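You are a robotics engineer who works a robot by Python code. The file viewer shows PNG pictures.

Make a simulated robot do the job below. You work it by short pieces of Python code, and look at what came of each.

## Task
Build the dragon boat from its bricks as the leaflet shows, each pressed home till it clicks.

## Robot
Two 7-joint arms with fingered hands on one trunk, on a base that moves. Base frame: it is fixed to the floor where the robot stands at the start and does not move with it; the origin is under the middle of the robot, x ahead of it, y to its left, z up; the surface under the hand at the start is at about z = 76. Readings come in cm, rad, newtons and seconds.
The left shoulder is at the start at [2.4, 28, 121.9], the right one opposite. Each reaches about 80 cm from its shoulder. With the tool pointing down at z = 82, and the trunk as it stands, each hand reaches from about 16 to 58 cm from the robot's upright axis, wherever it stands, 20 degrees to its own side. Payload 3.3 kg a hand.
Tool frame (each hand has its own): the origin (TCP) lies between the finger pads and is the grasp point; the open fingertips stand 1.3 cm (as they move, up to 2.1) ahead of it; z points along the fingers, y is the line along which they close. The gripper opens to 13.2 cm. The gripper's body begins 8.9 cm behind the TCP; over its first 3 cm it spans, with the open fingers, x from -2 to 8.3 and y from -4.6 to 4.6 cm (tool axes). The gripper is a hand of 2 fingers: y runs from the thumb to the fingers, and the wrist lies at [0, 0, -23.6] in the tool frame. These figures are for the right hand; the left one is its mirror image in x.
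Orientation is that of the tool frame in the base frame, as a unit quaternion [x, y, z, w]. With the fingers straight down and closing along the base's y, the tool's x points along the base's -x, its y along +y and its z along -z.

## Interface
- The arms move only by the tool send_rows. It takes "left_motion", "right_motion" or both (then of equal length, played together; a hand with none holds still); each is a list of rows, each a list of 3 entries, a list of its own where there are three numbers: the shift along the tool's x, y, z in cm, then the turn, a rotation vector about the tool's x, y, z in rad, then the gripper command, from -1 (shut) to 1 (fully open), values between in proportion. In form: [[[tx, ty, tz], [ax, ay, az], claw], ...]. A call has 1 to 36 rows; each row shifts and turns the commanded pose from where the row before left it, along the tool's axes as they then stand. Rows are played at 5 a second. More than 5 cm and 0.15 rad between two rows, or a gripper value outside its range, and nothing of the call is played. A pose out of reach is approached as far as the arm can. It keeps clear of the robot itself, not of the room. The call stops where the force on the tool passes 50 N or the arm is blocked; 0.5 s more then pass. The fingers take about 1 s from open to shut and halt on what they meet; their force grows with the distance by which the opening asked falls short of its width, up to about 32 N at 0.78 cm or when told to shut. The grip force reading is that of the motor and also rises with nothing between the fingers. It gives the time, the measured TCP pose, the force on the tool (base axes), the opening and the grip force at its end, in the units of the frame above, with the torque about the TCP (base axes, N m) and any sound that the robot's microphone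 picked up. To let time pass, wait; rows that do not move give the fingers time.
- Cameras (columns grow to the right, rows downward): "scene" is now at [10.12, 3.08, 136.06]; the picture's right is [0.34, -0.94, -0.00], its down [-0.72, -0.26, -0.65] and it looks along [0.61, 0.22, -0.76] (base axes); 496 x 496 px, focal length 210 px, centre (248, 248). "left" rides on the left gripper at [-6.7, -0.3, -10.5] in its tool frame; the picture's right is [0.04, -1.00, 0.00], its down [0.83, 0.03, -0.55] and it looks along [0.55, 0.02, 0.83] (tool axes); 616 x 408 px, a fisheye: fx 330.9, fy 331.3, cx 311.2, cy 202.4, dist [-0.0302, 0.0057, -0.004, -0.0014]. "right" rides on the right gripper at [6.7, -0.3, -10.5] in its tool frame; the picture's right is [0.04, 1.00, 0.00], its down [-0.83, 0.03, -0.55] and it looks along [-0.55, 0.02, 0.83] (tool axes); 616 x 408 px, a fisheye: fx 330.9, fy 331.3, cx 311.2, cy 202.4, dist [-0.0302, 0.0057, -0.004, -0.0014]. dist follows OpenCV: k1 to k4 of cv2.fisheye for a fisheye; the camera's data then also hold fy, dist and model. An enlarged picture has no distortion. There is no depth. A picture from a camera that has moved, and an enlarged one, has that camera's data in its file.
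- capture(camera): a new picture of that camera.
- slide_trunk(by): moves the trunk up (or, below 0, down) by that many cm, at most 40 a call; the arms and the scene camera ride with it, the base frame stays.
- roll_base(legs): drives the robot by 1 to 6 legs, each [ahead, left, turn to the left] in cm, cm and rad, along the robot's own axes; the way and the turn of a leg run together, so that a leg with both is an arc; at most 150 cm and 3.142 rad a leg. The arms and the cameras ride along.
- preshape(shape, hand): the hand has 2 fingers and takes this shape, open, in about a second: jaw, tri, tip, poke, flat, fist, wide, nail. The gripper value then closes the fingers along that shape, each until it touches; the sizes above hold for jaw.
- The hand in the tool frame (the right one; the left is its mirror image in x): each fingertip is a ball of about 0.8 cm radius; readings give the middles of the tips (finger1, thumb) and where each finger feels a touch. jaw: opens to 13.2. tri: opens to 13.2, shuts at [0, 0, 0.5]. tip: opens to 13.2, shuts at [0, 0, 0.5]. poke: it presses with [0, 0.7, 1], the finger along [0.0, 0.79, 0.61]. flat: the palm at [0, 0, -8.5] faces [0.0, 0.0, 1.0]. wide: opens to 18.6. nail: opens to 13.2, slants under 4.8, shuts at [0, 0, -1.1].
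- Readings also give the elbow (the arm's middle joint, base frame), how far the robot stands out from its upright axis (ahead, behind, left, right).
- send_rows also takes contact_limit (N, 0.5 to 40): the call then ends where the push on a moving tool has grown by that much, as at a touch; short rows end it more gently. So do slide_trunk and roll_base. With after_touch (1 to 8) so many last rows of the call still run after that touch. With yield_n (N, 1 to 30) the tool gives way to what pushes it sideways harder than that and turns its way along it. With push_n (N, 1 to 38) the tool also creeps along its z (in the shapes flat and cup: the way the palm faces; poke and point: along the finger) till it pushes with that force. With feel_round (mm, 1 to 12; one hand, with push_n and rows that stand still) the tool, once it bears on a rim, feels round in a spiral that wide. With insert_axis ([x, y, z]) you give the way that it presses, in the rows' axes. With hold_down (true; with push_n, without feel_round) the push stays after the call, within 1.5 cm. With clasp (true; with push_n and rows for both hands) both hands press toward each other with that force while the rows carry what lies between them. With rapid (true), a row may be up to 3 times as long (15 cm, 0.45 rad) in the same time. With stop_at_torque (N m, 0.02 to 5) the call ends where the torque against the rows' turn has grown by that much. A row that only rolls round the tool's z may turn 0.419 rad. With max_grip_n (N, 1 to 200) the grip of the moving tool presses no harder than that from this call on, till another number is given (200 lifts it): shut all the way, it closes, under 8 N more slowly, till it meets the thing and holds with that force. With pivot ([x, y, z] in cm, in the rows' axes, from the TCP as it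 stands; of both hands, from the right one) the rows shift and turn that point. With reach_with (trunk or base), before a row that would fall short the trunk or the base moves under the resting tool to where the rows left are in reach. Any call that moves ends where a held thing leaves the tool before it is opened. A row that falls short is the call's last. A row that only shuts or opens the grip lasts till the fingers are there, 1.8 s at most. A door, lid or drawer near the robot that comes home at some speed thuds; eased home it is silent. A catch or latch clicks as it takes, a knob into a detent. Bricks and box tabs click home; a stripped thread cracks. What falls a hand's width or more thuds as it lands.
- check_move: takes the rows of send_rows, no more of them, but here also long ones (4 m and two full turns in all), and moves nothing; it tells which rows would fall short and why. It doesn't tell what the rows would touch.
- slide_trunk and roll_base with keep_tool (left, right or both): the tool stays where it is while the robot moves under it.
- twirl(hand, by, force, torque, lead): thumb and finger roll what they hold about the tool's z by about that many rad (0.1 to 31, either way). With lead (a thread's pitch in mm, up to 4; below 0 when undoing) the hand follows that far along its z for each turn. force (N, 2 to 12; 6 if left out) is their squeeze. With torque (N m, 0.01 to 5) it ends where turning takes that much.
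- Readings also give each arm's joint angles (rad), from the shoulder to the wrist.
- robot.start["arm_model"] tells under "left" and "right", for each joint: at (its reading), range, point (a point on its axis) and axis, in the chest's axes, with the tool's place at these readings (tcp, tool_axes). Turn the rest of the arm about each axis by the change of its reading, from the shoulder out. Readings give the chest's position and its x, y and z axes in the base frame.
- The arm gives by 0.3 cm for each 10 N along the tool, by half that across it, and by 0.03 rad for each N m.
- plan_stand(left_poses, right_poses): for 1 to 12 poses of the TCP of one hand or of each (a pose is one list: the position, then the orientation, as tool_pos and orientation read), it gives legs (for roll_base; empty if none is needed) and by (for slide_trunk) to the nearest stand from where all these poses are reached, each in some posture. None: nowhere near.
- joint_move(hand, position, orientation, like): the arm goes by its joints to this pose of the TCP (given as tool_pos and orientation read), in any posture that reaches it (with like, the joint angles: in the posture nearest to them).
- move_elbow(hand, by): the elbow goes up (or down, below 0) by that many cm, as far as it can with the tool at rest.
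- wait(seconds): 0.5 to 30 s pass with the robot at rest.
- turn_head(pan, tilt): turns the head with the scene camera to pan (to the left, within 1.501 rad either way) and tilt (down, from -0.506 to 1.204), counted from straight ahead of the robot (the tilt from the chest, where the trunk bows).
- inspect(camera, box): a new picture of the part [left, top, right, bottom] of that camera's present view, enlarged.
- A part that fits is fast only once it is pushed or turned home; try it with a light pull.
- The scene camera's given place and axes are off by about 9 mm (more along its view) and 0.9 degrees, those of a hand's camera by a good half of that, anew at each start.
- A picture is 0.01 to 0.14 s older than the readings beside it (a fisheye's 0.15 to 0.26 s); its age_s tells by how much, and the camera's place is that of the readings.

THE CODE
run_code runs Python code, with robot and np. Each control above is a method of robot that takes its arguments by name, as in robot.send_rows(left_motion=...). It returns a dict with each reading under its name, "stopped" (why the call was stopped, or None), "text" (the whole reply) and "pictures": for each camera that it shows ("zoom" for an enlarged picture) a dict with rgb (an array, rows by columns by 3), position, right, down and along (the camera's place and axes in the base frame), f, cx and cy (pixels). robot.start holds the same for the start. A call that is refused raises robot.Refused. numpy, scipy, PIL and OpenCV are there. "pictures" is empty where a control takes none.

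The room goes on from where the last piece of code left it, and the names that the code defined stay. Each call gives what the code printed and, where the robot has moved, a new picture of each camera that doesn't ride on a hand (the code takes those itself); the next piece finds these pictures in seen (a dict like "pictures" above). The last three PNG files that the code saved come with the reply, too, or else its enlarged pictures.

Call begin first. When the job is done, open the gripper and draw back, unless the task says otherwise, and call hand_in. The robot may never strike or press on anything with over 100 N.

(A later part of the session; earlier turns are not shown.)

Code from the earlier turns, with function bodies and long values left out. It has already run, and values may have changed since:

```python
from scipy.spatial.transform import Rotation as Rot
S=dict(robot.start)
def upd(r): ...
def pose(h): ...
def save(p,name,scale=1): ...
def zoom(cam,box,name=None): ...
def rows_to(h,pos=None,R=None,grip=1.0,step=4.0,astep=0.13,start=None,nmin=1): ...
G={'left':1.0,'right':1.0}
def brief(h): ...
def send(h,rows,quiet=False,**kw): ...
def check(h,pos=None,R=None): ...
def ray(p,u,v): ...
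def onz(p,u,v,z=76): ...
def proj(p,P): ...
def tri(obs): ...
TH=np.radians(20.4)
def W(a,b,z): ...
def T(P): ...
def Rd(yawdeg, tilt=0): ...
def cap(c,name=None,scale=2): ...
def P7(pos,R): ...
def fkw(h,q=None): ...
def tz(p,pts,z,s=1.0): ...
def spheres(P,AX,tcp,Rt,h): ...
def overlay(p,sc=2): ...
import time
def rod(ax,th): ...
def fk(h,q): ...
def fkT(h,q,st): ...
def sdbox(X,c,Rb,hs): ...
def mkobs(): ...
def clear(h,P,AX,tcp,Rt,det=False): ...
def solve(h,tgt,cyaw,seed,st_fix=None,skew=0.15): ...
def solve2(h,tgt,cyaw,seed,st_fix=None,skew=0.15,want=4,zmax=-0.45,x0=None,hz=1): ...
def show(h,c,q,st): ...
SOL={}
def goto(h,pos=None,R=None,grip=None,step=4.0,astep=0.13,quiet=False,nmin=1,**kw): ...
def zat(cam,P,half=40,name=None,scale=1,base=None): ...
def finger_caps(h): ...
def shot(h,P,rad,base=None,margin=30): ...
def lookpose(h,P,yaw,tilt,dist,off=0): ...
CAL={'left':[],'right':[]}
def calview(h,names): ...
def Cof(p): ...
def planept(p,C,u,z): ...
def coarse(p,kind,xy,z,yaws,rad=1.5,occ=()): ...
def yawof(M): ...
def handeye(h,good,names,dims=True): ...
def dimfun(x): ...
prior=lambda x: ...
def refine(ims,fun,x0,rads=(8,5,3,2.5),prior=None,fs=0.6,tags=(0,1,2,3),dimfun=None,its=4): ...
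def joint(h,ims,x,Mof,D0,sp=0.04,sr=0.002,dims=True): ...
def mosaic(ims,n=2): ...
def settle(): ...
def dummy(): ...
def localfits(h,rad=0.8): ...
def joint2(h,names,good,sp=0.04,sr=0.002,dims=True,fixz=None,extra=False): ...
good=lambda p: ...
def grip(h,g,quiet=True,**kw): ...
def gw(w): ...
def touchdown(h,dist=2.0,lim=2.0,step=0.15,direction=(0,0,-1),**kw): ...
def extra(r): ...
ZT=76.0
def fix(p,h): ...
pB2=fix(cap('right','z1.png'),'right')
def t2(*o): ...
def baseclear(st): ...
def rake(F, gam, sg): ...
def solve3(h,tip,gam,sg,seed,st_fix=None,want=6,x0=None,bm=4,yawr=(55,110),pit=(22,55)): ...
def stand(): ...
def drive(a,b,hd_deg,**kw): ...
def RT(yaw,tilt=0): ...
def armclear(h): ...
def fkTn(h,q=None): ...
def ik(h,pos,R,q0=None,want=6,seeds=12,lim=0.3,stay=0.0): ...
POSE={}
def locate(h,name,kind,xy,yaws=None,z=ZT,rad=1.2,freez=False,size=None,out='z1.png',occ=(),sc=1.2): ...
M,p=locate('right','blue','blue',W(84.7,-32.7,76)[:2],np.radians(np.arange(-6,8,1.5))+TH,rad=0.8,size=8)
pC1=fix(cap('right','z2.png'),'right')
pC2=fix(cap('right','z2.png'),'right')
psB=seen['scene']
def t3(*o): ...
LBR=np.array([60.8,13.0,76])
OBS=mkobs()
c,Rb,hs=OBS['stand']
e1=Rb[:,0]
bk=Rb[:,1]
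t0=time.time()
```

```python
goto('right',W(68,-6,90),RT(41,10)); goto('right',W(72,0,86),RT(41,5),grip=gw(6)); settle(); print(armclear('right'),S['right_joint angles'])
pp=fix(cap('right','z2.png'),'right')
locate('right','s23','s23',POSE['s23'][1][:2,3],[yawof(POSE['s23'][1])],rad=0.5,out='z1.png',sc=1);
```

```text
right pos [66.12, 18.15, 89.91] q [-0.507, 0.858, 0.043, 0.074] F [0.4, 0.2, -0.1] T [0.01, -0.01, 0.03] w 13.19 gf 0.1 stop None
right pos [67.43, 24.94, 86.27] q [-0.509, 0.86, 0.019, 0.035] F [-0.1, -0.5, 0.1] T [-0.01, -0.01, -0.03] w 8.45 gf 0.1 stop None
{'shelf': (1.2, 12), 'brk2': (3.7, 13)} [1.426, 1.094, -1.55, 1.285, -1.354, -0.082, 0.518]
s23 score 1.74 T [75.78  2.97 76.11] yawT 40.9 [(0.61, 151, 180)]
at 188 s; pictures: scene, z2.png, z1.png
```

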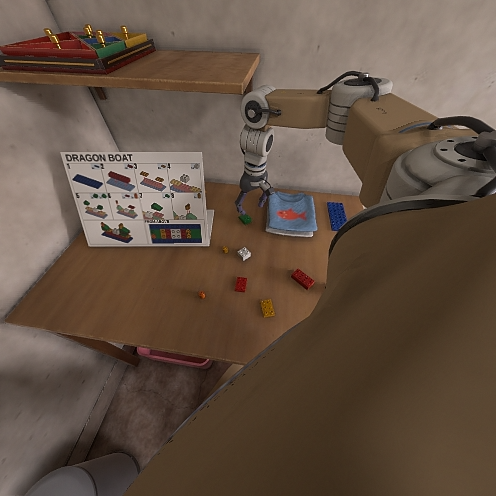

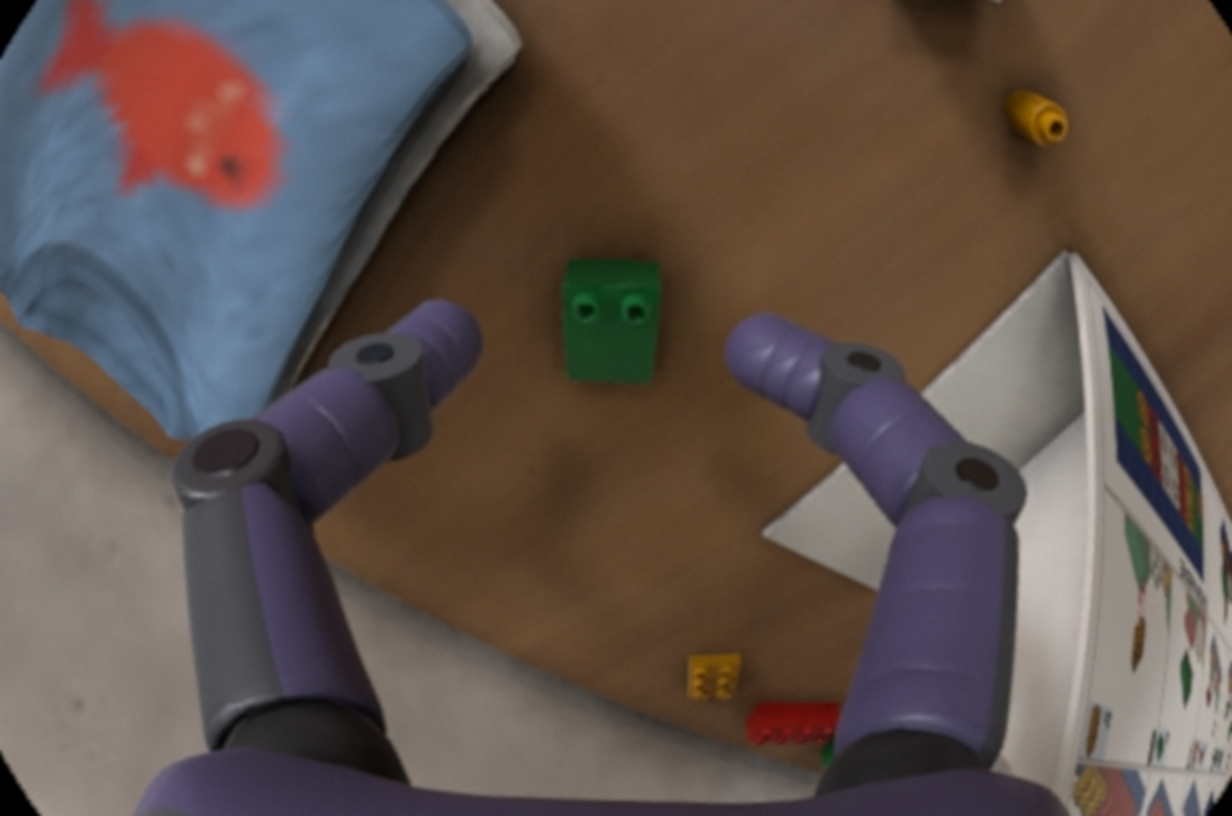

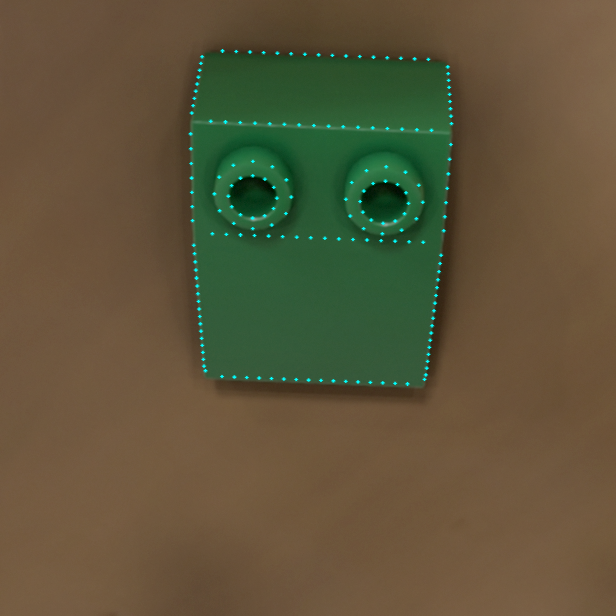

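```python
def predict(h,pos,R,n=None):
    p0,R0=pose(h); R=R0 if R is None else R; q=np.array(S[h+'_joint angles']); rv=(R0.inv()*R).as_rotvec()
    n=n or max(2,int(np.linalg.norm(np.array(pos)-p0)/4),int(np.linalg.norm(rv)/0.25)); worst={}
    for t in np.linspace(0,1,n+1)[1:]:
        c,q=ik(h,p0*(1-t)+np.array(pos)*t,R0*Rot.from_rotvec(rv*t),q0=q,want=-50,lim=0.05,stay=1.0)[0]
        for k,v in clear(h,*fkTn(h,q),det=True).items():
            if k not in worst or v[0]<worst[k][0]: worst[k]=v
    return worst,q
def go(h,pos=None,R=None,grip=None,minc=3.0,quiet=True,**kw):
    p0,R0=pose(h); w,q=predict(h,p0 if pos is None else pos,R); now=armclear(h)
    bad={k:v for k,v in w.items() if v[0]<min(minc,now.get(k,(99,))[0]-0.2)}
    if bad: raise RuntimeError('too near: %s'%bad)
    r=goto(h,pos,R,grip=grip,quiet=quiet,**kw)
    if r['stopped']: print('STOP',r['stopped'],brief(h))
    c={k:v for k,v in armclear(h).items() if v[0]<minc+1.5}
    if c: print('near',c)
    return r
def tcp_for(h,Pc,R,zt=0.47):
    # TCP pose that puts the middle between the fingertips at Pc
    return np.array(Pc)-R.apply([0,-0.06,zt])
M=POSE['s23'][1]; R=Rd(np.degrees(yawof(M)),5); Pc=ap(M,[-0.9,0,0]); Pc[2]=77.05
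go('right',W(72,0,81),R,grip=gw(5.5))
go('right',tcp_for('right',Pc+[0,0,3],R),R); settle()
go('right',tcp_for('right',Pc,R),R,step=0.5,contact_limit=4); settle(); print(brief('right'),armclear('right'))
r=grip('right',-1,quiet=False,max_grip_n=15); settle(); print(brief('right'),S['right_fingertips'],extra(r))
p=shot('right',Pc,4); save(p,'z1.png')
```

```text
right pos [69.5, 28.15, 77.73] q [-0.51, 0.859, 0.02, 0.039] F [-0.2, 0.2, -0.5] T [0.04, -0.02, 0.04] w 5.5 gf 0.1 stop None {'leaf': (9.1, 19), 'shelf': (7.1, 11), 'brk2': (6.5, 13), 'table': (9.4, 19), 'shirt': (5.4, 18)}
right pos [69.51, 28.15, 77.74] q [-0.509, 0.859, 0.02, 0.039] F [0.7, 0.8, 0.4] T [0.02, 0.03, 0.01] w 2.8 gf 15.3 stop None
right pos [69.5, 28.15, 77.73] q [-0.51, 0.859, 0.02, 0.039] F [0.3, -0.3, -0.9] T [0.02, 0.01, 0.02] w 2.81 gf 14.7 stop None [[0.02, 2.01, 0.5], [-0.01, -2.14, 0.36]] ['left_mean force: [0.01, -0.12, 0.17]', 'right_mean force: [0.16, 0.07, 0.04]', 'right_touch: [[0.03, 1.54, 0.49], [0.02, -1.57, 0.43]]', "right joints allow a turn about the tool's z of: [6.283, -3.84]"]
at 195 s; pictures: scene, z1.png
```

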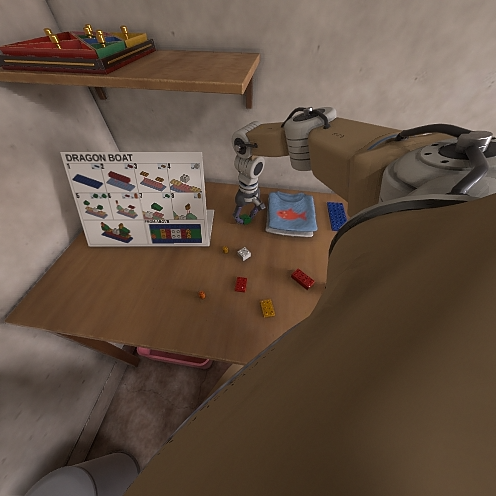

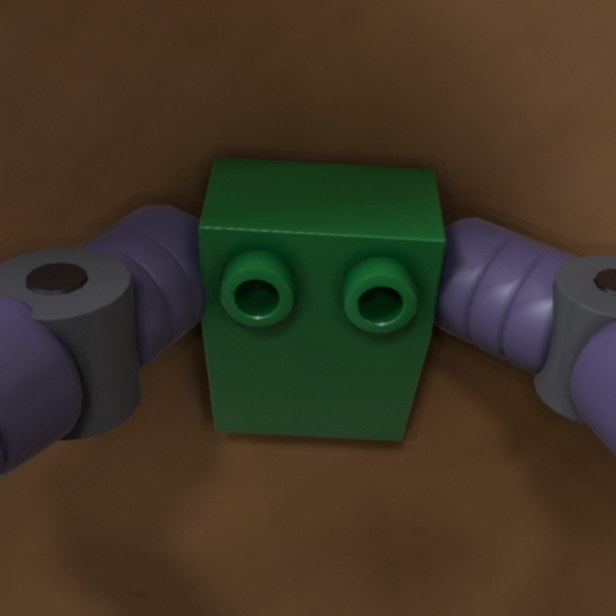

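```python
NOM={}
for h in ['left','right']:
    Es=[np.linalg.inv(p['tool'])@camT(p) for p in CAL[h]]
    NOM[h]=Tm(Rot.from_matrix([E[:3,:3] for E in Es]).mean(),np.mean([E[:3,3] for E in Es],0))
def toolT(h): return Tm(pose(h)[1],pose(h)[0])
def toolP(p): return camT(p)@np.linalg.inv(NOM[p['hand']])   # tool pose as given by the picture's data
HELD={}
def held(h,kind,E0,size=None,out='z1.png',rads=(14,8,5,3),sc=1.0,center=None,occ=(),search=0.4):
    nx,ny=KIND[kind][:2]
    p=shot(h,ap(toolT(h)@E0,[0,0,0.6] if center is None else center),size or max(2.4,0.8*np.hypot(nx,ny)+0.7),margin=5); Tl=toolP(p); C=Cof(p)
    p['caps']=[(ap(Tl@np.linalg.inv(p['tool']),c),r) for c,r in p['caps']]
    M0=Tl@E0
    if search:
        X,Tn,*_=visible(p,C,[(kind,M0)],occ,p['caps']); c=M0[:3,3]; dep=(c-C[:3,3])@C[:3,2]; k=max(1,len(X)//150)
        sh,s=shift_search(p,C,X[::k],Tn[::k],int(search*p['f']/dep),3,2.5); M0=M0.copy(); M0[:3,3]+=C[:3,:2]@sh*dep/p['f']
    x,st=refine([p],lambda x,p:(C,[(kind,M0@T6(x))],occ),np.zeros(6),rads=rads,prior=lambda x:x*np.array([1,1,1,5,5,1e4 if kind=='rnd' else 5]))
    M=M0@T6(x); E=np.linalg.inv(Tl)@M; HELD[h]=(kind,E)
    print('held',kind,'in tool',E[:3,3].round(2),'tilt(world x,y)',np.degrees(M[:2,2]).round(1),'yawT',round(np.degrees(yawof(M)-TH),1),'T',T(M[:3,3]).round(2),st)
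    if out: save(draw(p,C,[(kind,M)],occ,p['caps'],sc=sc),out)
    return E,M,p
E=np.linalg.inv(toolT('right'))@POSE['s23'][1]
go('right',pose('right')[0]+[0,0,2.5],step=0.8); settle()
E,M,p=held('right','s23',E)
def move_part(h,E,Mgoal,**kw):
    Tg=Mgoal@np.linalg.inv(E); return go(h,Tg[:3,3],Rot.from_matrix(Tg[:3,:3]),**kw)
move_part('right',E,Tp(*W(67,-3,80),TH+np.radians(41)),step=2)
move_part('right',E,Tp(*W(63,-11,77),TH+np.radians(41)),step=2); settle()
r=touchdown('right',1.6,lim=2.5); print(r['stopped']); settle(); print(brief('right'))
E,M,p=held('right','s23',E,out='z2.png')
```

```text
held s23 in tool [-1.06 -0.2   1.67] tilt(world x,y) [-1.1  0.4] yawT 40.9 T [76.04  2.97 78.57] [(0.35, 123, 133)]
stopped in row 9 (right hand): the force on the tool changed by as much as was asked; the commanded pose now lies on the row's line, as far along as the tool got
right pos [62.03, 10.65, 77.64] q [-0.508, 0.86, 0.027, 0.03] F [-0.3, 0.8, 1.9] T [0.04, 0.01, -0.01] w 2.62 gf 14.4 stop None
held s23 in tool [-1.08 -0.19  1.58] tilt(world x,y) [-0.1 -0.3] yawT 40.7 T [ 62.8  -10.9   76.21] [(0.29, 117, 134)]
at 204 s; pictures: scene, z1.png, z2.png
```

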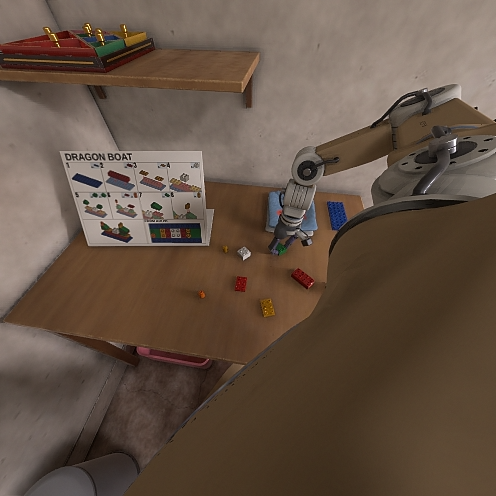

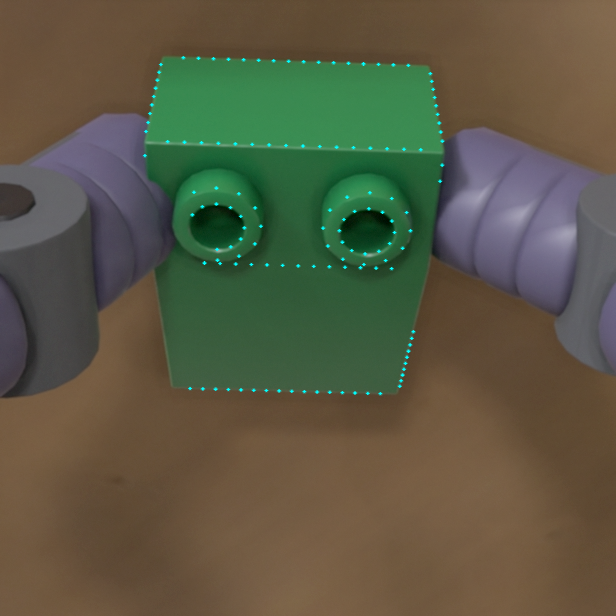

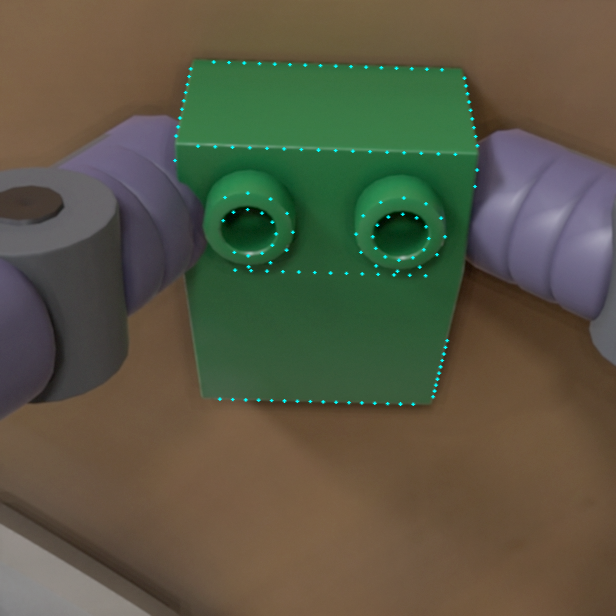

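```python
POSE['s23']=('s23',Tp(*M[:2,3],ZT,yawof(M)))
grip('right',gw(5.5)); settle()
go('right',pose('right')[0]+[0,0,8],step=2)
go('right',W(72,-27,86),RT(10,8),grip=gw(9)); go('right',W(82,-33,85),RT(2.3,8)); settle()
M,p=locate('right','blue','blue',POSE['blue'][1][:2,3],[yawof(POSE['blue'][1])],rad=0.6,size=11.5,sc=1.3); print(S['right_joint angles'])
```

```text
blue score 3.05 T [ 83.07 -33.02  76.07] yawT 2.3 [(0.49, 1195, 1208)]
[0.974, 1.634, -1.424, 0.946, -1.066, 0.241, 0.417]
at 210 s; pictures: scene, z1.png
```

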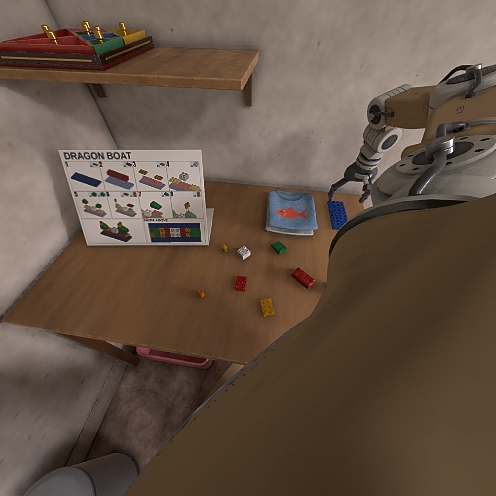

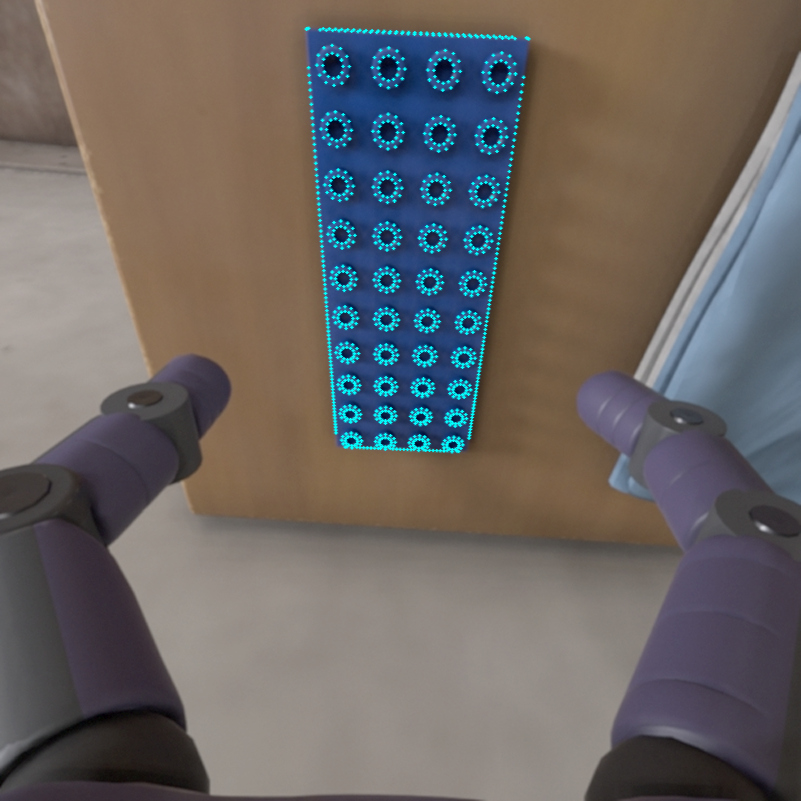

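```python
M=POSE['blue'][1]; R=Rd(np.degrees(yawof(M)),4); Pc=M[:3,3].copy(); Pc[2]=76.9
print(check('right',tcp_for('right',Pc,R),R))
go('right',tcp_for('right',Pc+[0,0,1.2],R),R,grip=gw(7.6),step=2); settle(); print(brief('right'),S['right_fingertips'],armclear('right'))
go('right',tcp_for('right',Pc+[0,0,1.0],R),R,step=2); settle()
r=touchdown('right',1.6,lim=2.5); print(r['stopped']); settle(); print(brief('right'),S['right_mean force'], T(pose('right')[0]))
r=grip('right',-1,quiet=False,max_grip_n=12); settle(); print(brief('right'),S['right_fingertips'],extra(r))
p=shot('right',Pc,6); save(p,'z1.png')
```

```text
every row is in reach
right fingertips at the last pose, as now bent (base frame): [[87.5, 2.9, 76.9], [91.6, -6.9, 76.8]]
right pos [89.54, -2.06, 78.73] q [-0.193, 0.98, 0.009, 0.035] F [0.3, 0.0, 0.1] T [0.01, -0.02, 0.01] w 7.56 gf 0.0 stop None [[0.04, 4.63, 0.44], [-0.02, -4.62, 0.54]] {}
stopped in row 7 (right hand): the force on the tool changed by as much as was asked; the commanded pose now lies on the row's line, as far along as the tool got
right pos [89.32, -1.97, 77.51] q [-0.198, 0.98, 0.006, 0.035] F [-0.2, 0.2, 0.5] T [0.01, 0.02, 0.0] w 7.58 gf 0.1 stop None [0.13, -0.23, 0.85] [ 83.03 -32.98  77.51]
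right pos [89.27, -1.89, 77.47] q [-0.198, 0.98, 0.006, 0.035] F [0.6, 1.1, 2.2] T [0.0, 0.03, -0.01] w 5.75 gf 4.6 stop None
right pos [89.27, -1.89, 77.5] q [-0.198, 0.98, 0.005, 0.035] F [0.3, 0.9, 2.0] T [0.01, 0.01, 0.02] w 5.7 gf 5.1 stop None [[0.0, 3.68, 0.46], [0.07, -3.67, 0.44]] ['left_mean force: [-0.15, 0.13, 0.01]', 'right_mean force: [-0.04, 0.02, 1.16]', 'right_touch: [[-0.05, 3.3, 0.89], [-0.09, -3.13, 0.92]]', "right joints allow a turn about the tool's z of: [2.443, -4.014]"]
at 218 s; pictures: scene, z1.png
```

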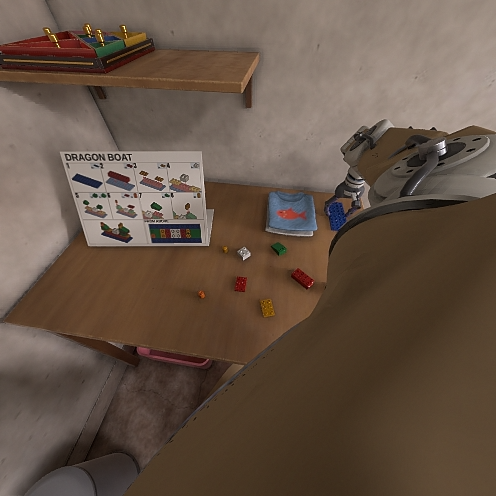

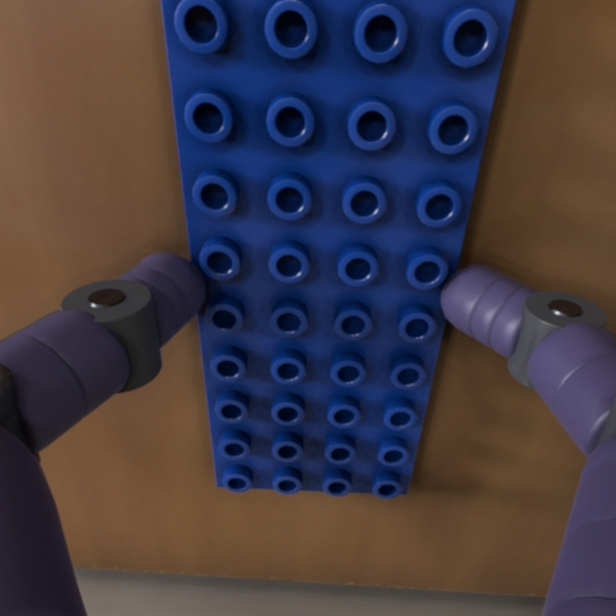

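```python
grip('right',gw(7.2)); settle()
def still(h,n=3,g=None):
    if g is not None: G[h]=g
    return [[[0,0,0],[0,0,0],G[h]]]*n
for f in (4,8,14):
    r=send('right',still('right',8),quiet=True,push_n=f); print(f,brief('right'),S['right_mean force'],S['right_fingertips'],S.get('right_touch'),[e for e in extra(r) if 'mean' not in e and 'allow' not in e])
p=shot('right',pose('right')[0]+pose('right')[1].apply([0,4.4,0.5]),2); save(p,'z1.png')
```

```text
4 right pos [89.31, -1.87, 77.41] q [-0.199, 0.979, 0.008, 0.034] F [-0.1, -0.8, 2.0] T [0.1, 0.08, 0.01] w 7.15 gf 0.1 stop None [-0.22, -0.02, 3.78] [[0.01, 4.41, 0.53], [-0.03, -4.36, 0.38]] [[0.55, 4.53, 1.39], None] ['right_touch: [[0.55, 4.53, 1.39], -]']
8 right pos [89.3, -1.86, 77.38] q [-0.198, 0.98, 0.01, 0.035] F [-0.6, -0.7, 7.2] T [0.26, 0.16, 0.02] w 7.14 gf 0.1 stop None [-0.5, -0.68, 6.95] [[0.01, 4.41, 0.53], [-0.03, -4.36, 0.38]] [[0.54, 4.49, 1.37], None] ['right_touch: [[0.54, 4.49, 1.37], -]']
14 right pos [89.32, -1.92, 77.38] q [-0.198, 0.98, 0.009, 0.035] F [-0.6, 0.1, 15.1] T [0.2, 0.15, 0.03] w 7.26 gf 0.0 stop None [-0.25, -0.71, 13.07] [[0.01, 4.41, 0.53], [0.06, -4.4, 0.43]] [[0.45, 4.63, 1.35], [0.49, -4.88, 1.35]] ['right_touch: [[0.45, 4.63, 1.35], [0.49, -4.88, 1.35]]']
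at 225 s; pictures: scene, z1.png
```

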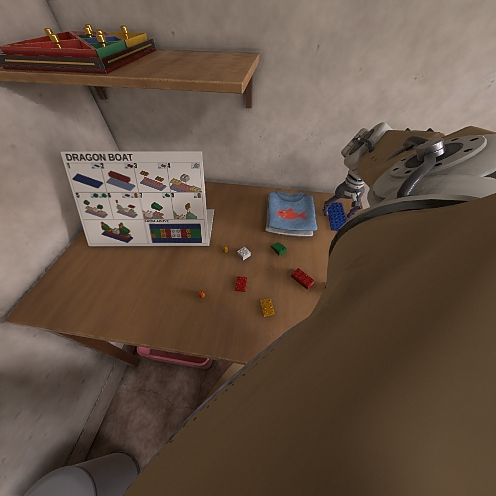

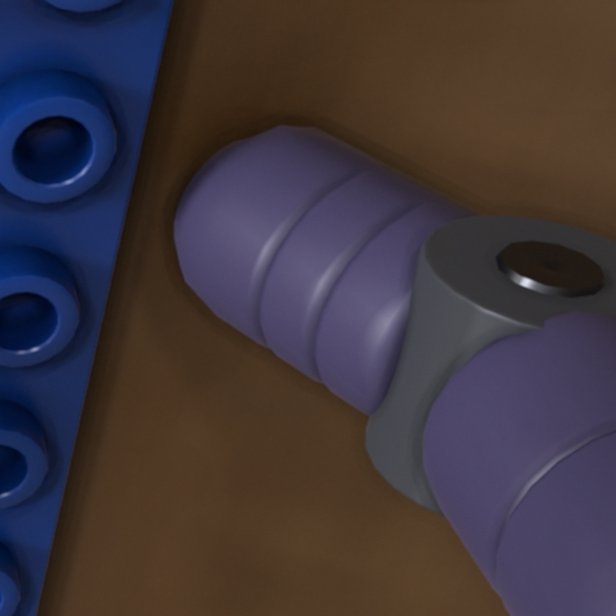

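```python
R=Rd(np.degrees(yawof(POSE['blue'][1])),0)
r=send('right',still('right',8,-1),quiet=True,push_n=10,max_grip_n=12); print(brief('right'),S['right_mean force'],S['right_fingertips'],[e for e in extra(r) if 'mean' not in e and 'allow' not in e])
r=send('right',[[list(pose('right')[1].inv().apply([0,0,0.4])),[0,0,0],-1]]*4,quiet=True); settle(); print(brief('right'),S['right_mean force'],S['right_fingertips'],S['right_touch'],r['stopped'])
Tl=toolT('right'); E0=np.linalg.inv(Tl)@Tp(0,0,Tl[2,3]-77.38,0)@POSE['blue'][1]
E,M,p=held('right','blue',E0,size=9,sc=1.3)
```

```text
right pos [89.43, -2.15, 77.49] q [-0.198, 0.98, 0.004, 0.036] F [0.3, -1.9, 11.3] T [-0.09, 0.01, 0.04] w 5.89 gf 4.8 stop None [-0.23, -0.92, 10.68] [[-0.01, 4.64, 0.44], [0.01, -3.07, 0.57]] ['right_touch: [[0.38, 4.67, 1.27], [0.48, -3.35, 1.4]]']
right pos [89.46, -1.91, 78.44] q [-0.199, 0.979, 0.006, 0.036] F [-0.1, -0.5, -0.6] T [-0.02, 0.0, 0.0] w 0.13 gf 0.2 stop None [0.04, 0.11, 0.21] [[0.0, 1.3, 0.47], [0.01, -0.53, 0.53]] [None, [0.49, -1.88, 1.54]] stopped in row 4 (right hand): the held thing left the tool; the commanded pose is now the measured one
held blue in tool [0.32 0.47 2.36] tilt(world x,y) [ 0.5 -1.1] yawT 2.5 T [ 82.91 -32.5   76.05] [(0.41, 649, 676)]
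at 229 s; pictures: scene, z1.png
```

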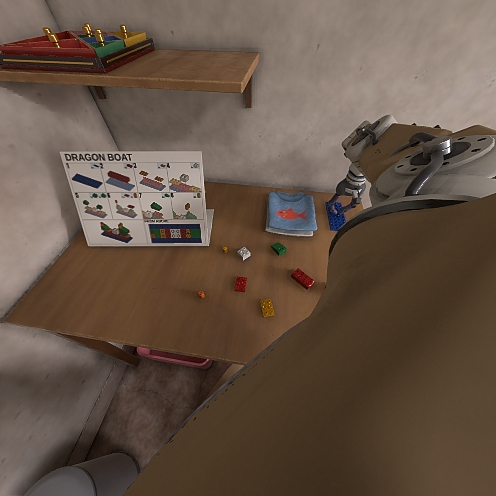

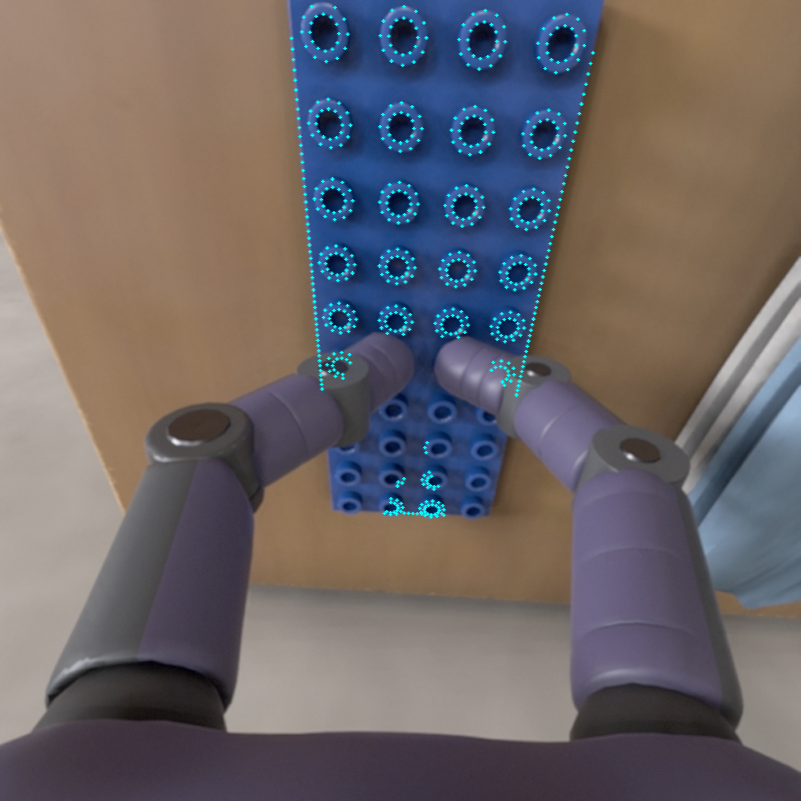

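```python
POSE['blue']=('blue',Tp(*M[:2,3],ZT,yawof(M)))
go('right',pose('right')[0]+[0,0,1.0],grip=gw(1)); grip('right',gw(7.3)); settle()
M=POSE['blue'][1]; R=Rd(np.degrees(yawof(M)),0); Pc=M[:3,3].copy(); Pc[2]=77.6
go('right',tcp_for('right',Pc,R),R,step=1); settle(); go('right',tcp_for('right',Pc,R),R,step=1); settle()
print(brief('right'),T(pose('right')[0]),pose('right')[1].as_matrix()[2])
r=touchdown('right',1.2,lim=3,step=0.1); settle(); print(brief('right'),S['right_mean force'],S['right_fingertips'],extra(r)[:1])
```

```text
right pos [88.91, -1.47, 78.06] q [-0.2, 0.98, -0.001, -0.001] F [-0.3, 0.5, 0.1] T [-0.01, 0.0, -0.02] w 7.28 gf 0.0 stop None [ 82.82 -32.37  78.06] [ 0. -0. -1.]
right pos [88.95, -1.44, 77.52] q [-0.199, 0.98, 0.0, 0.0] F [-0.2, -0.4, 1.1] T [0.07, 0.06, 0.02] w 7.3 gf 0.1 stop None [-0.73, 0.01, 1.25] [[-0.09, 4.49, 0.53], [0.03, -4.49, 0.45]] ['right_touch: [[-0.06, 4.59, 1.41], -]']
at 237 s; pictures: scene
```

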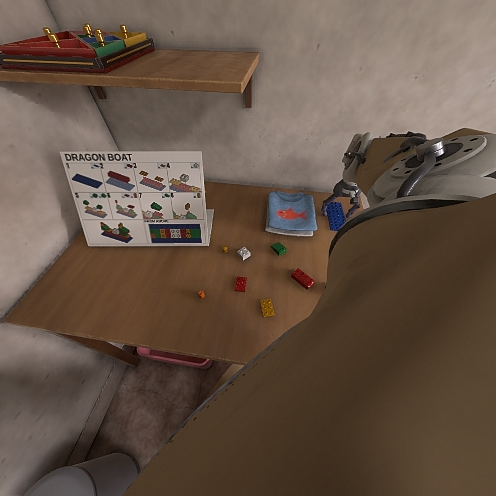

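```python
def ex(r): return [e for e in extra(r) if 'mean' not in e and 'allow' not in e]
r=send('right',[[[0,0,0.04],[-0.012,0,0],G['right']]]+still('right',2),quiet=True); print(brief('right'),S['right_mean force'],ex(r))
r=grip('right',-1,max_grip_n=7); r=upd(robot.wait(seconds=1)); print(brief('right'),S['right_mean force'],S['right_fingertips'],ex(r))
```

```text
right pos [88.91, -1.47, 77.49] q [-0.2, 0.98, 0.002, -0.003] F [-0.4, -0.7, 0.7] T [0.0, 0.02, 0.03] w 7.29 gf 0.0 stop None [0.0, -0.3, 0.25] ['right_touch: [[-0.23, 4.6, 1.32], -]']
right pos [88.9, -1.46, 77.52] q [-0.2, 0.98, 0.002, -0.003] F [0.9, 0.2, 1.5] T [0.0, 0.01, 0.0] w 5.79 gf 5.4 stop None [0.33, -0.41, 1.74] [[-0.02, 3.73, 0.44], [-0.02, -3.85, 0.52]] ['right_touch: [[0.01, 3.2, 0.84], [-0.01, -3.24, 0.74]]']
at 239 s; pictures: scene
```

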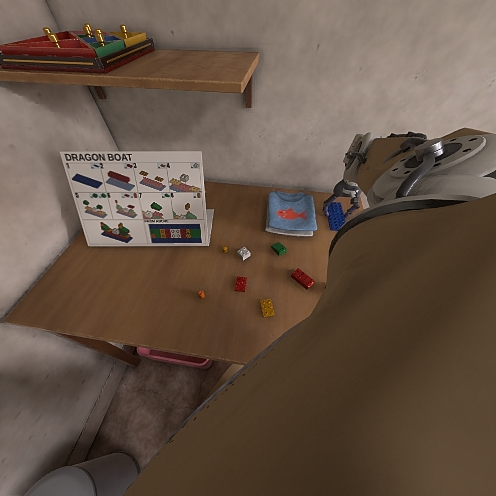

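```python
E0=np.linalg.inv(toolT('right'))@POSE['blue'][1]
r=send('right',[[[0,0,-0.15],[0,0,0],-1]]*6,quiet=True); print(brief('right'),S['right_fingertips'],ex(r))
for i in range(3):
    r=upd(robot.wait(seconds=1)); print(S['right_width'],S['right_grip_force'],S['right_mean force'],ex(r))
E,M,p=held('right','blue',E0,size=9,sc=1.3)
```

```text
right pos [88.94, -1.51, 78.21] q [-0.2, 0.98, 0.002, -0.003] F [0.1, 0.3, -0.9] T [0.01, -0.01, 0.06] w 4.31 gf 7.2 stop None [[0.05, 2.84, 0.51], [-0.01, -2.94, 0.44]] ['right_touch: [[0.49, 2.83, 1.43], [-0.09, -3.22, 1.39]]']
4.31 7.0 [0.21, -0.11, -0.57] ['right_touch: [[0.53, 2.85, 1.4], [0.02, -3.04, 1.28]]']
4.31 6.8 [-0.06, 0.19, -0.09] ['right_touch: [[0.57, 2.75, 1.39], [0.0, -3.14, 1.24]]']
4.31 6.9 [-0.2, -0.16, -0.52] ['right_touch: [[0.49, 2.75, 1.4], [0.04, -3.12, 1.27]]']
held blue in tool [ 0.04 -0.39  1.93] tilt(world x,y) [ 1.3 -3. ] yawT 1.2 T [ 82.85 -32.82  76.32] [(0.45, 1016, 1025)]
at 244 s; pictures: scene, z1.png
```

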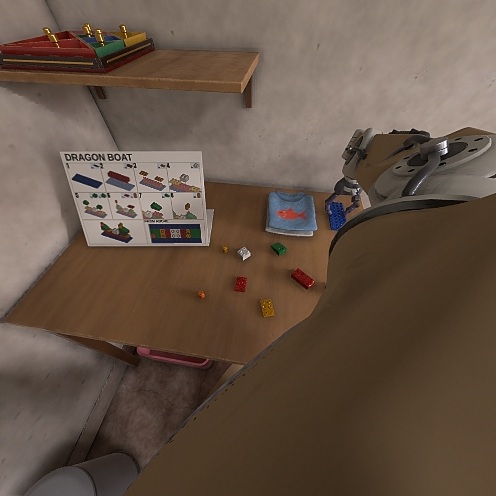

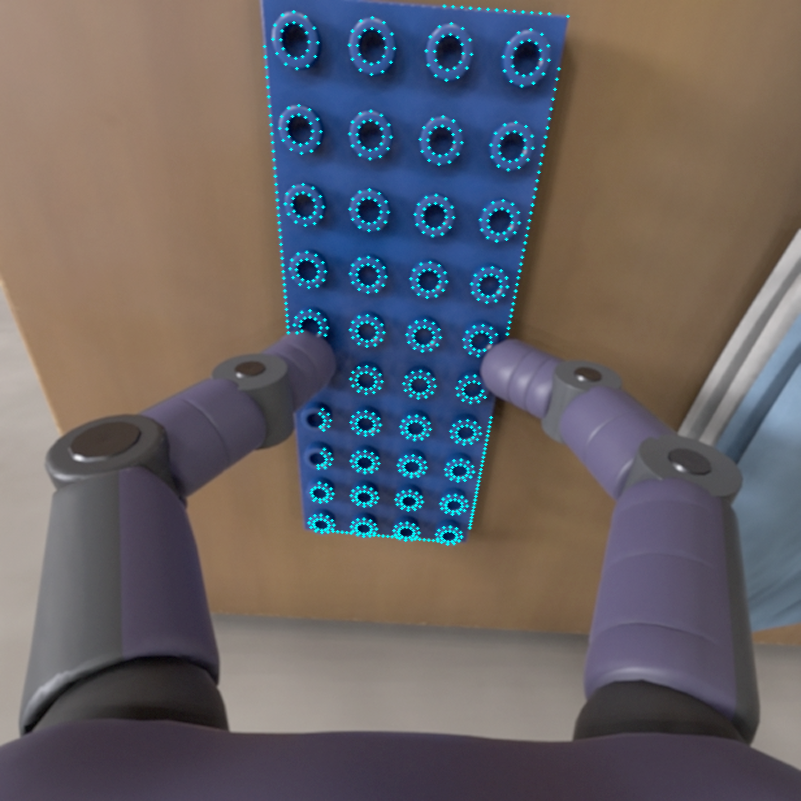

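```python
r=send('right',[[[0,0,0.1],[0,0,0],-1]]*2,quiet=True)
grip('right',gw(7.6)); settle()
go('right',pose('right')[0]+[0,0,6],step=2); settle()
M,p=locate('right','blue','blue',POSE['blue'][1][:2,3],[yawof(POSE['blue'][1])-0.015],rad=0.7,size=11.5,sc=1)
print(check('right',W(58,-30,84),RT(20,0)))
for c,q in ik('right',W(49.5,-27.8,77.6),RT(20,0))[:3]: print(round(c,2),q)
```

```text
blue score 1.11 T [ 83.46 -32.68  76.  ] yawT 1.0 [(1.1, 528, 1182)]
every row is in reach
right fingertips at the last pose, as now bent (base frame): [[61.9, -4.5, 83.7], [67.9, -11.5, 83.7]]
0.29 [ 1.18  1.88 -2.25  2.31 -0.58 -0.52  0.79]
0.31 [ 0.33  1.79 -1.64  2.31 -0.29 -0.51  0.83]
0.31 [ 0.27  1.79 -1.59  2.31 -0.27 -0.51  0.83]
at 248 s; pictures: scene, z1.png
```

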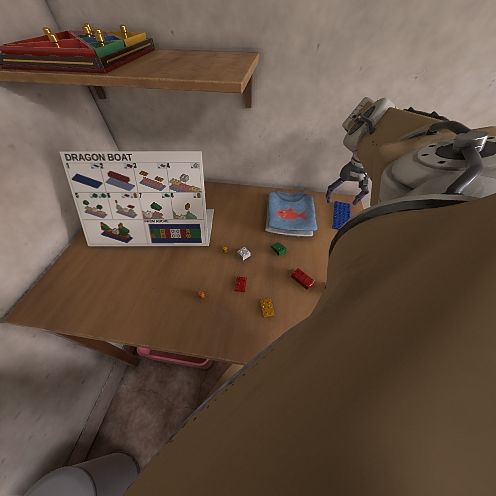

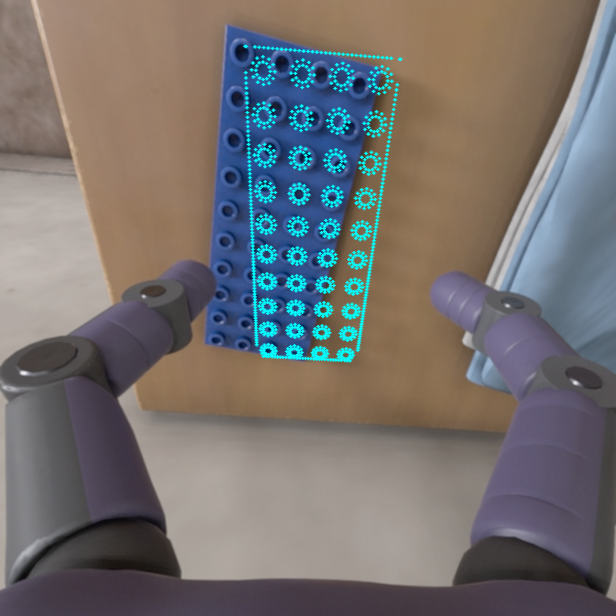

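```python
M,p=locate('right','blue','blue',W(82.8,-34.5,0)[:2],np.radians(np.arange(-14,0,1.5))+TH,rad=0.8,size=11.5,sc=1)
go('right',W(58,-33,84),RT(10,0)); settle(); print(S['right_joint angles'])
locate('right','yr1','rnd',W(58.7,-39.7,0)[:2],rad=2,size=4,out='z2.png',sc=1)
go('right',W(52,-29,84),RT(20,0)); settle(); print(S['right_joint angles'])
locate('right','g22','b22',[56.12,-8.75],[0.705],rad=0.6,out='z3.png',sc=1);
```

```text
blue score 2.45 T [ 83.27 -34.65  76.14] yawT -8.1 [(0.53, 1133, 1148)]
[1.206, 2.173, -1.836, 2.119, -0.96, -0.101, 0.763]
yr1 score 2.29 T [ 57.7  -38.83  76.01] yawT -20.4 [(0.4, 100, 101)]
[1.206, 2.145, -1.894, 2.382, -0.949, -0.291, 0.81]
g22 score 2.07 T [ 49.53 -27.69  76.07] yawT 19.7 [(0.49, 214, 216)]
at 252 s; pictures: scene, z1.png, z2.png, z3.png
```

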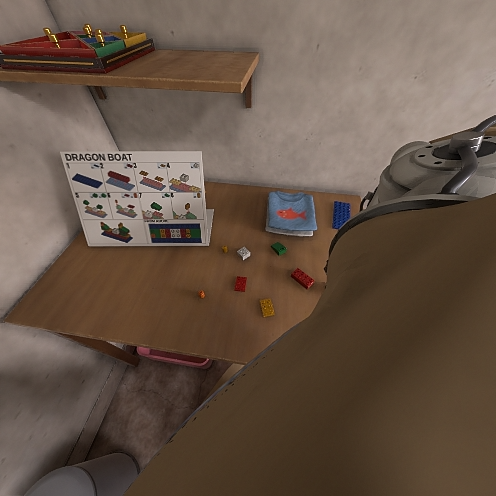

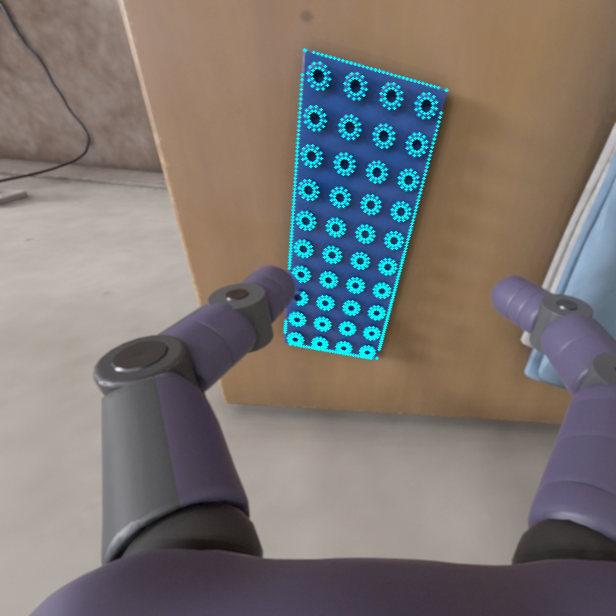

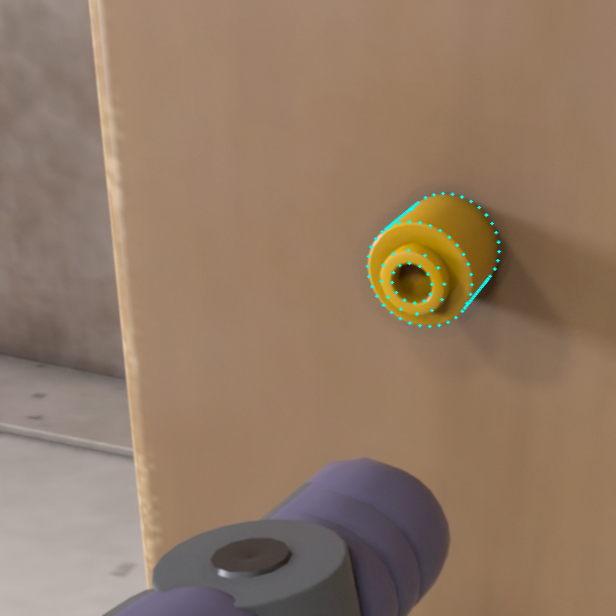

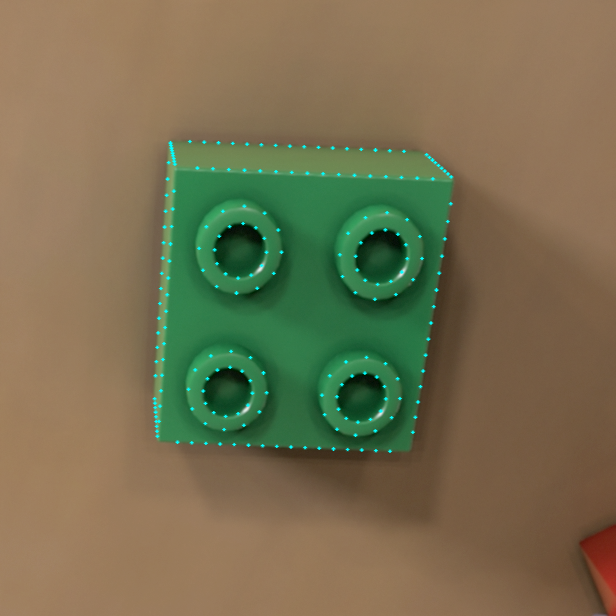

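```python
def pick(h,name,yaw=None,dx=0.0,zc=1.05,tilt=0,force=12,open_=None,lift=4.0,out='z1.png'):
    kind,M=POSE[name]; wdt=1.56 if kind=='rnd' else 3.16
    yaw=np.degrees(yawof(M)) if yaw is None else yaw
    R=Rd(yaw,tilt); Pc=ap(M,[dx,0,0]); Pc[2]=ZT+zc
    go(h,tcp_for(h,Pc+[0,0,3],R),R,grip=gw(open_ or wdt+2.2),step=2); settle()
    go(h,tcp_for(h,Pc+[0,0,0.3],R),R,step=0.7,contact_limit=4); settle(); go(h,tcp_for(h,Pc,R),R,step=0.3,contact_limit=4)
    r=grip(h,-1,max_grip_n=force); r=upd(robot.wait(seconds=0.5)); print('grip',S[h+'_width'],S[h+'_grip_force'],ex(r))
    E=np.linalg.inv(toolT(h))@M
    r=go(h,pose(h)[0]+[0,0,lift],step=0.8); settle()
    return held(h,kind,E,out=out)
def release(h,w,up=5):
    grip(h,gw(w)); settle(); go(h,pose(h)[0]+[0,0,up],step=1.5)
def setdown(h,name,a,b,yawT=None,w=5.4,out='z2.png'):
    kind,E=HELD[h]; M=toolT(h)@E; yaw=yawof(M) if yawT is None else TH+np.radians(yawT)
    move_part(h,E,Tp(*W(a,b,M[2,3]),yaw),step=3); move_part(h,E,Tp(*W(a,b,ZT+0.8),yaw),step=1.5); settle()
    r=touchdown(h,1.4,lim=2,step=0.12); settle()
    E,M,p=held(h,kind,E,out=out); POSE[name]=(kind,Tp(*M[:2,3],ZT,yawof(M))); release(h,w)
pick('right','g22',lift=4.5)
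setdown('right','g22',54.5,-7.5,yawT=20)
```

```text
grip 2.89 11.9 ['right_touch: [[0.06, 1.63, 0.49], [-0.03, -1.68, 0.37]]']
held b22 in tool [0.   0.01 1.35] tilt(world x,y) [0.6 0.4] yawT 20.0 T [ 49.46 -27.48  80.48] [(0.43, 166, 174)]
held b22 in tool [ 0.04 -0.01  1.28] tilt(world x,y) [ 0.1 -0. ] yawT 19.9 T [54.45 -7.51 76.2 ] [(0.4, 169, 174)]
at 272 s; pictures: scene, z1.png, z2.png
```

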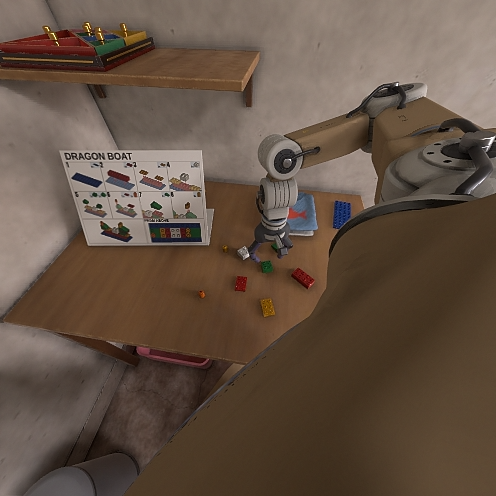

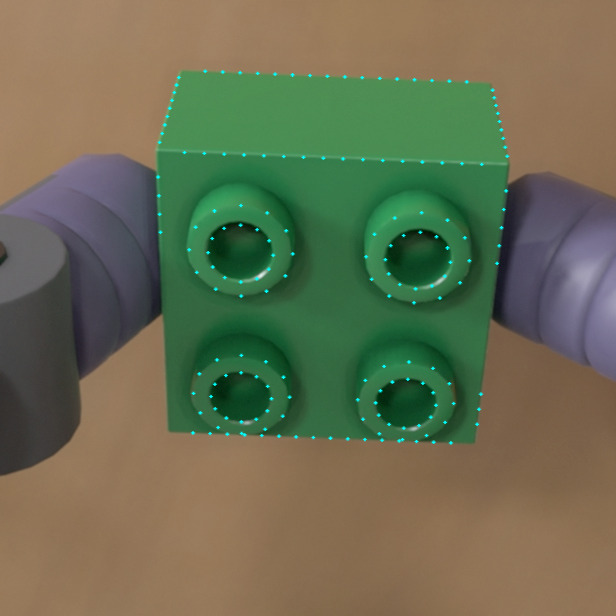

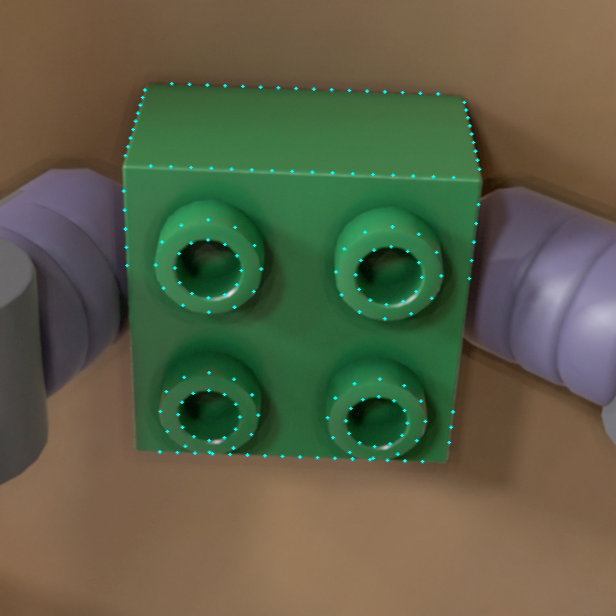

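```python
go('right',W(57.7,-36,83),RT(10,0),grip=gw(4))
pick('right','yr1',yaw=np.degrees(TH)+10,force=8,lift=5,open_=3.8)
```

```text
grip 1.24 7.9 ['right_touch: [[-0.12, 0.84, 0.53], [0.02, -0.76, 0.38]]']
held rnd in tool [-0.04  0.    1.49] tilt(world x,y) [-0.7 -0.1] yawT -20.0 T [ 57.71 -38.82  80.99] [(0.46, 51, 60)]
at 283 s; pictures: scene, z1.png
```

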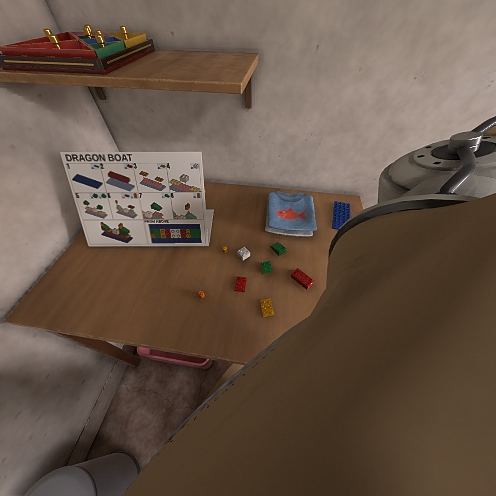

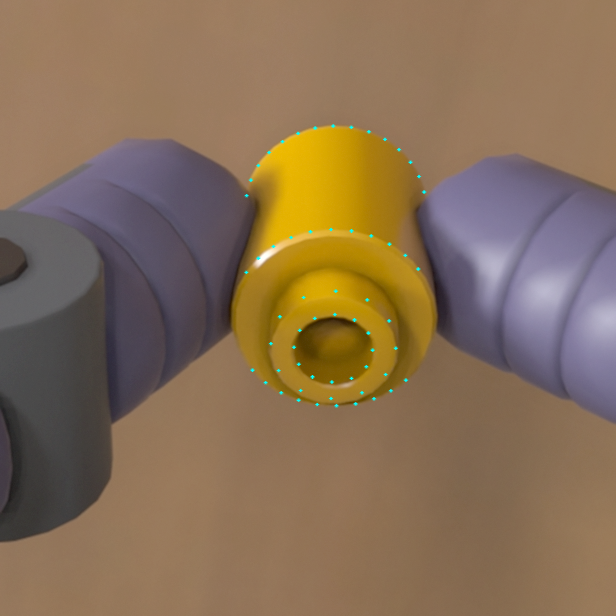

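```python
kind,E=HELD['right']; yw=yawof(toolT('right')@E)
move_part('right',E,Tp(*W(60,-15,81),yw+0.4),step=3)
setdown('right','yr1',50,9.5,yawT=np.degrees(yw-TH)+50,w=3.8); settle()
locate('right','yr1','rnd',POSE['yr1'][1][:2,3],rad=0.6,out='z1.png',sc=1);
```

```text
held rnd in tool [-0.12 -0.01  1.61] tilt(world x,y) [-0.1  1.3] yawT 30.1 T [50.    9.36 75.74] [(0.45, 52, 55)]
yr1 score 1.65 T [49.93  9.25 76.01] yawT -20.4 [(0.41, 98, 101)]
at 297 s; pictures: scene, z2.png, z1.png
```

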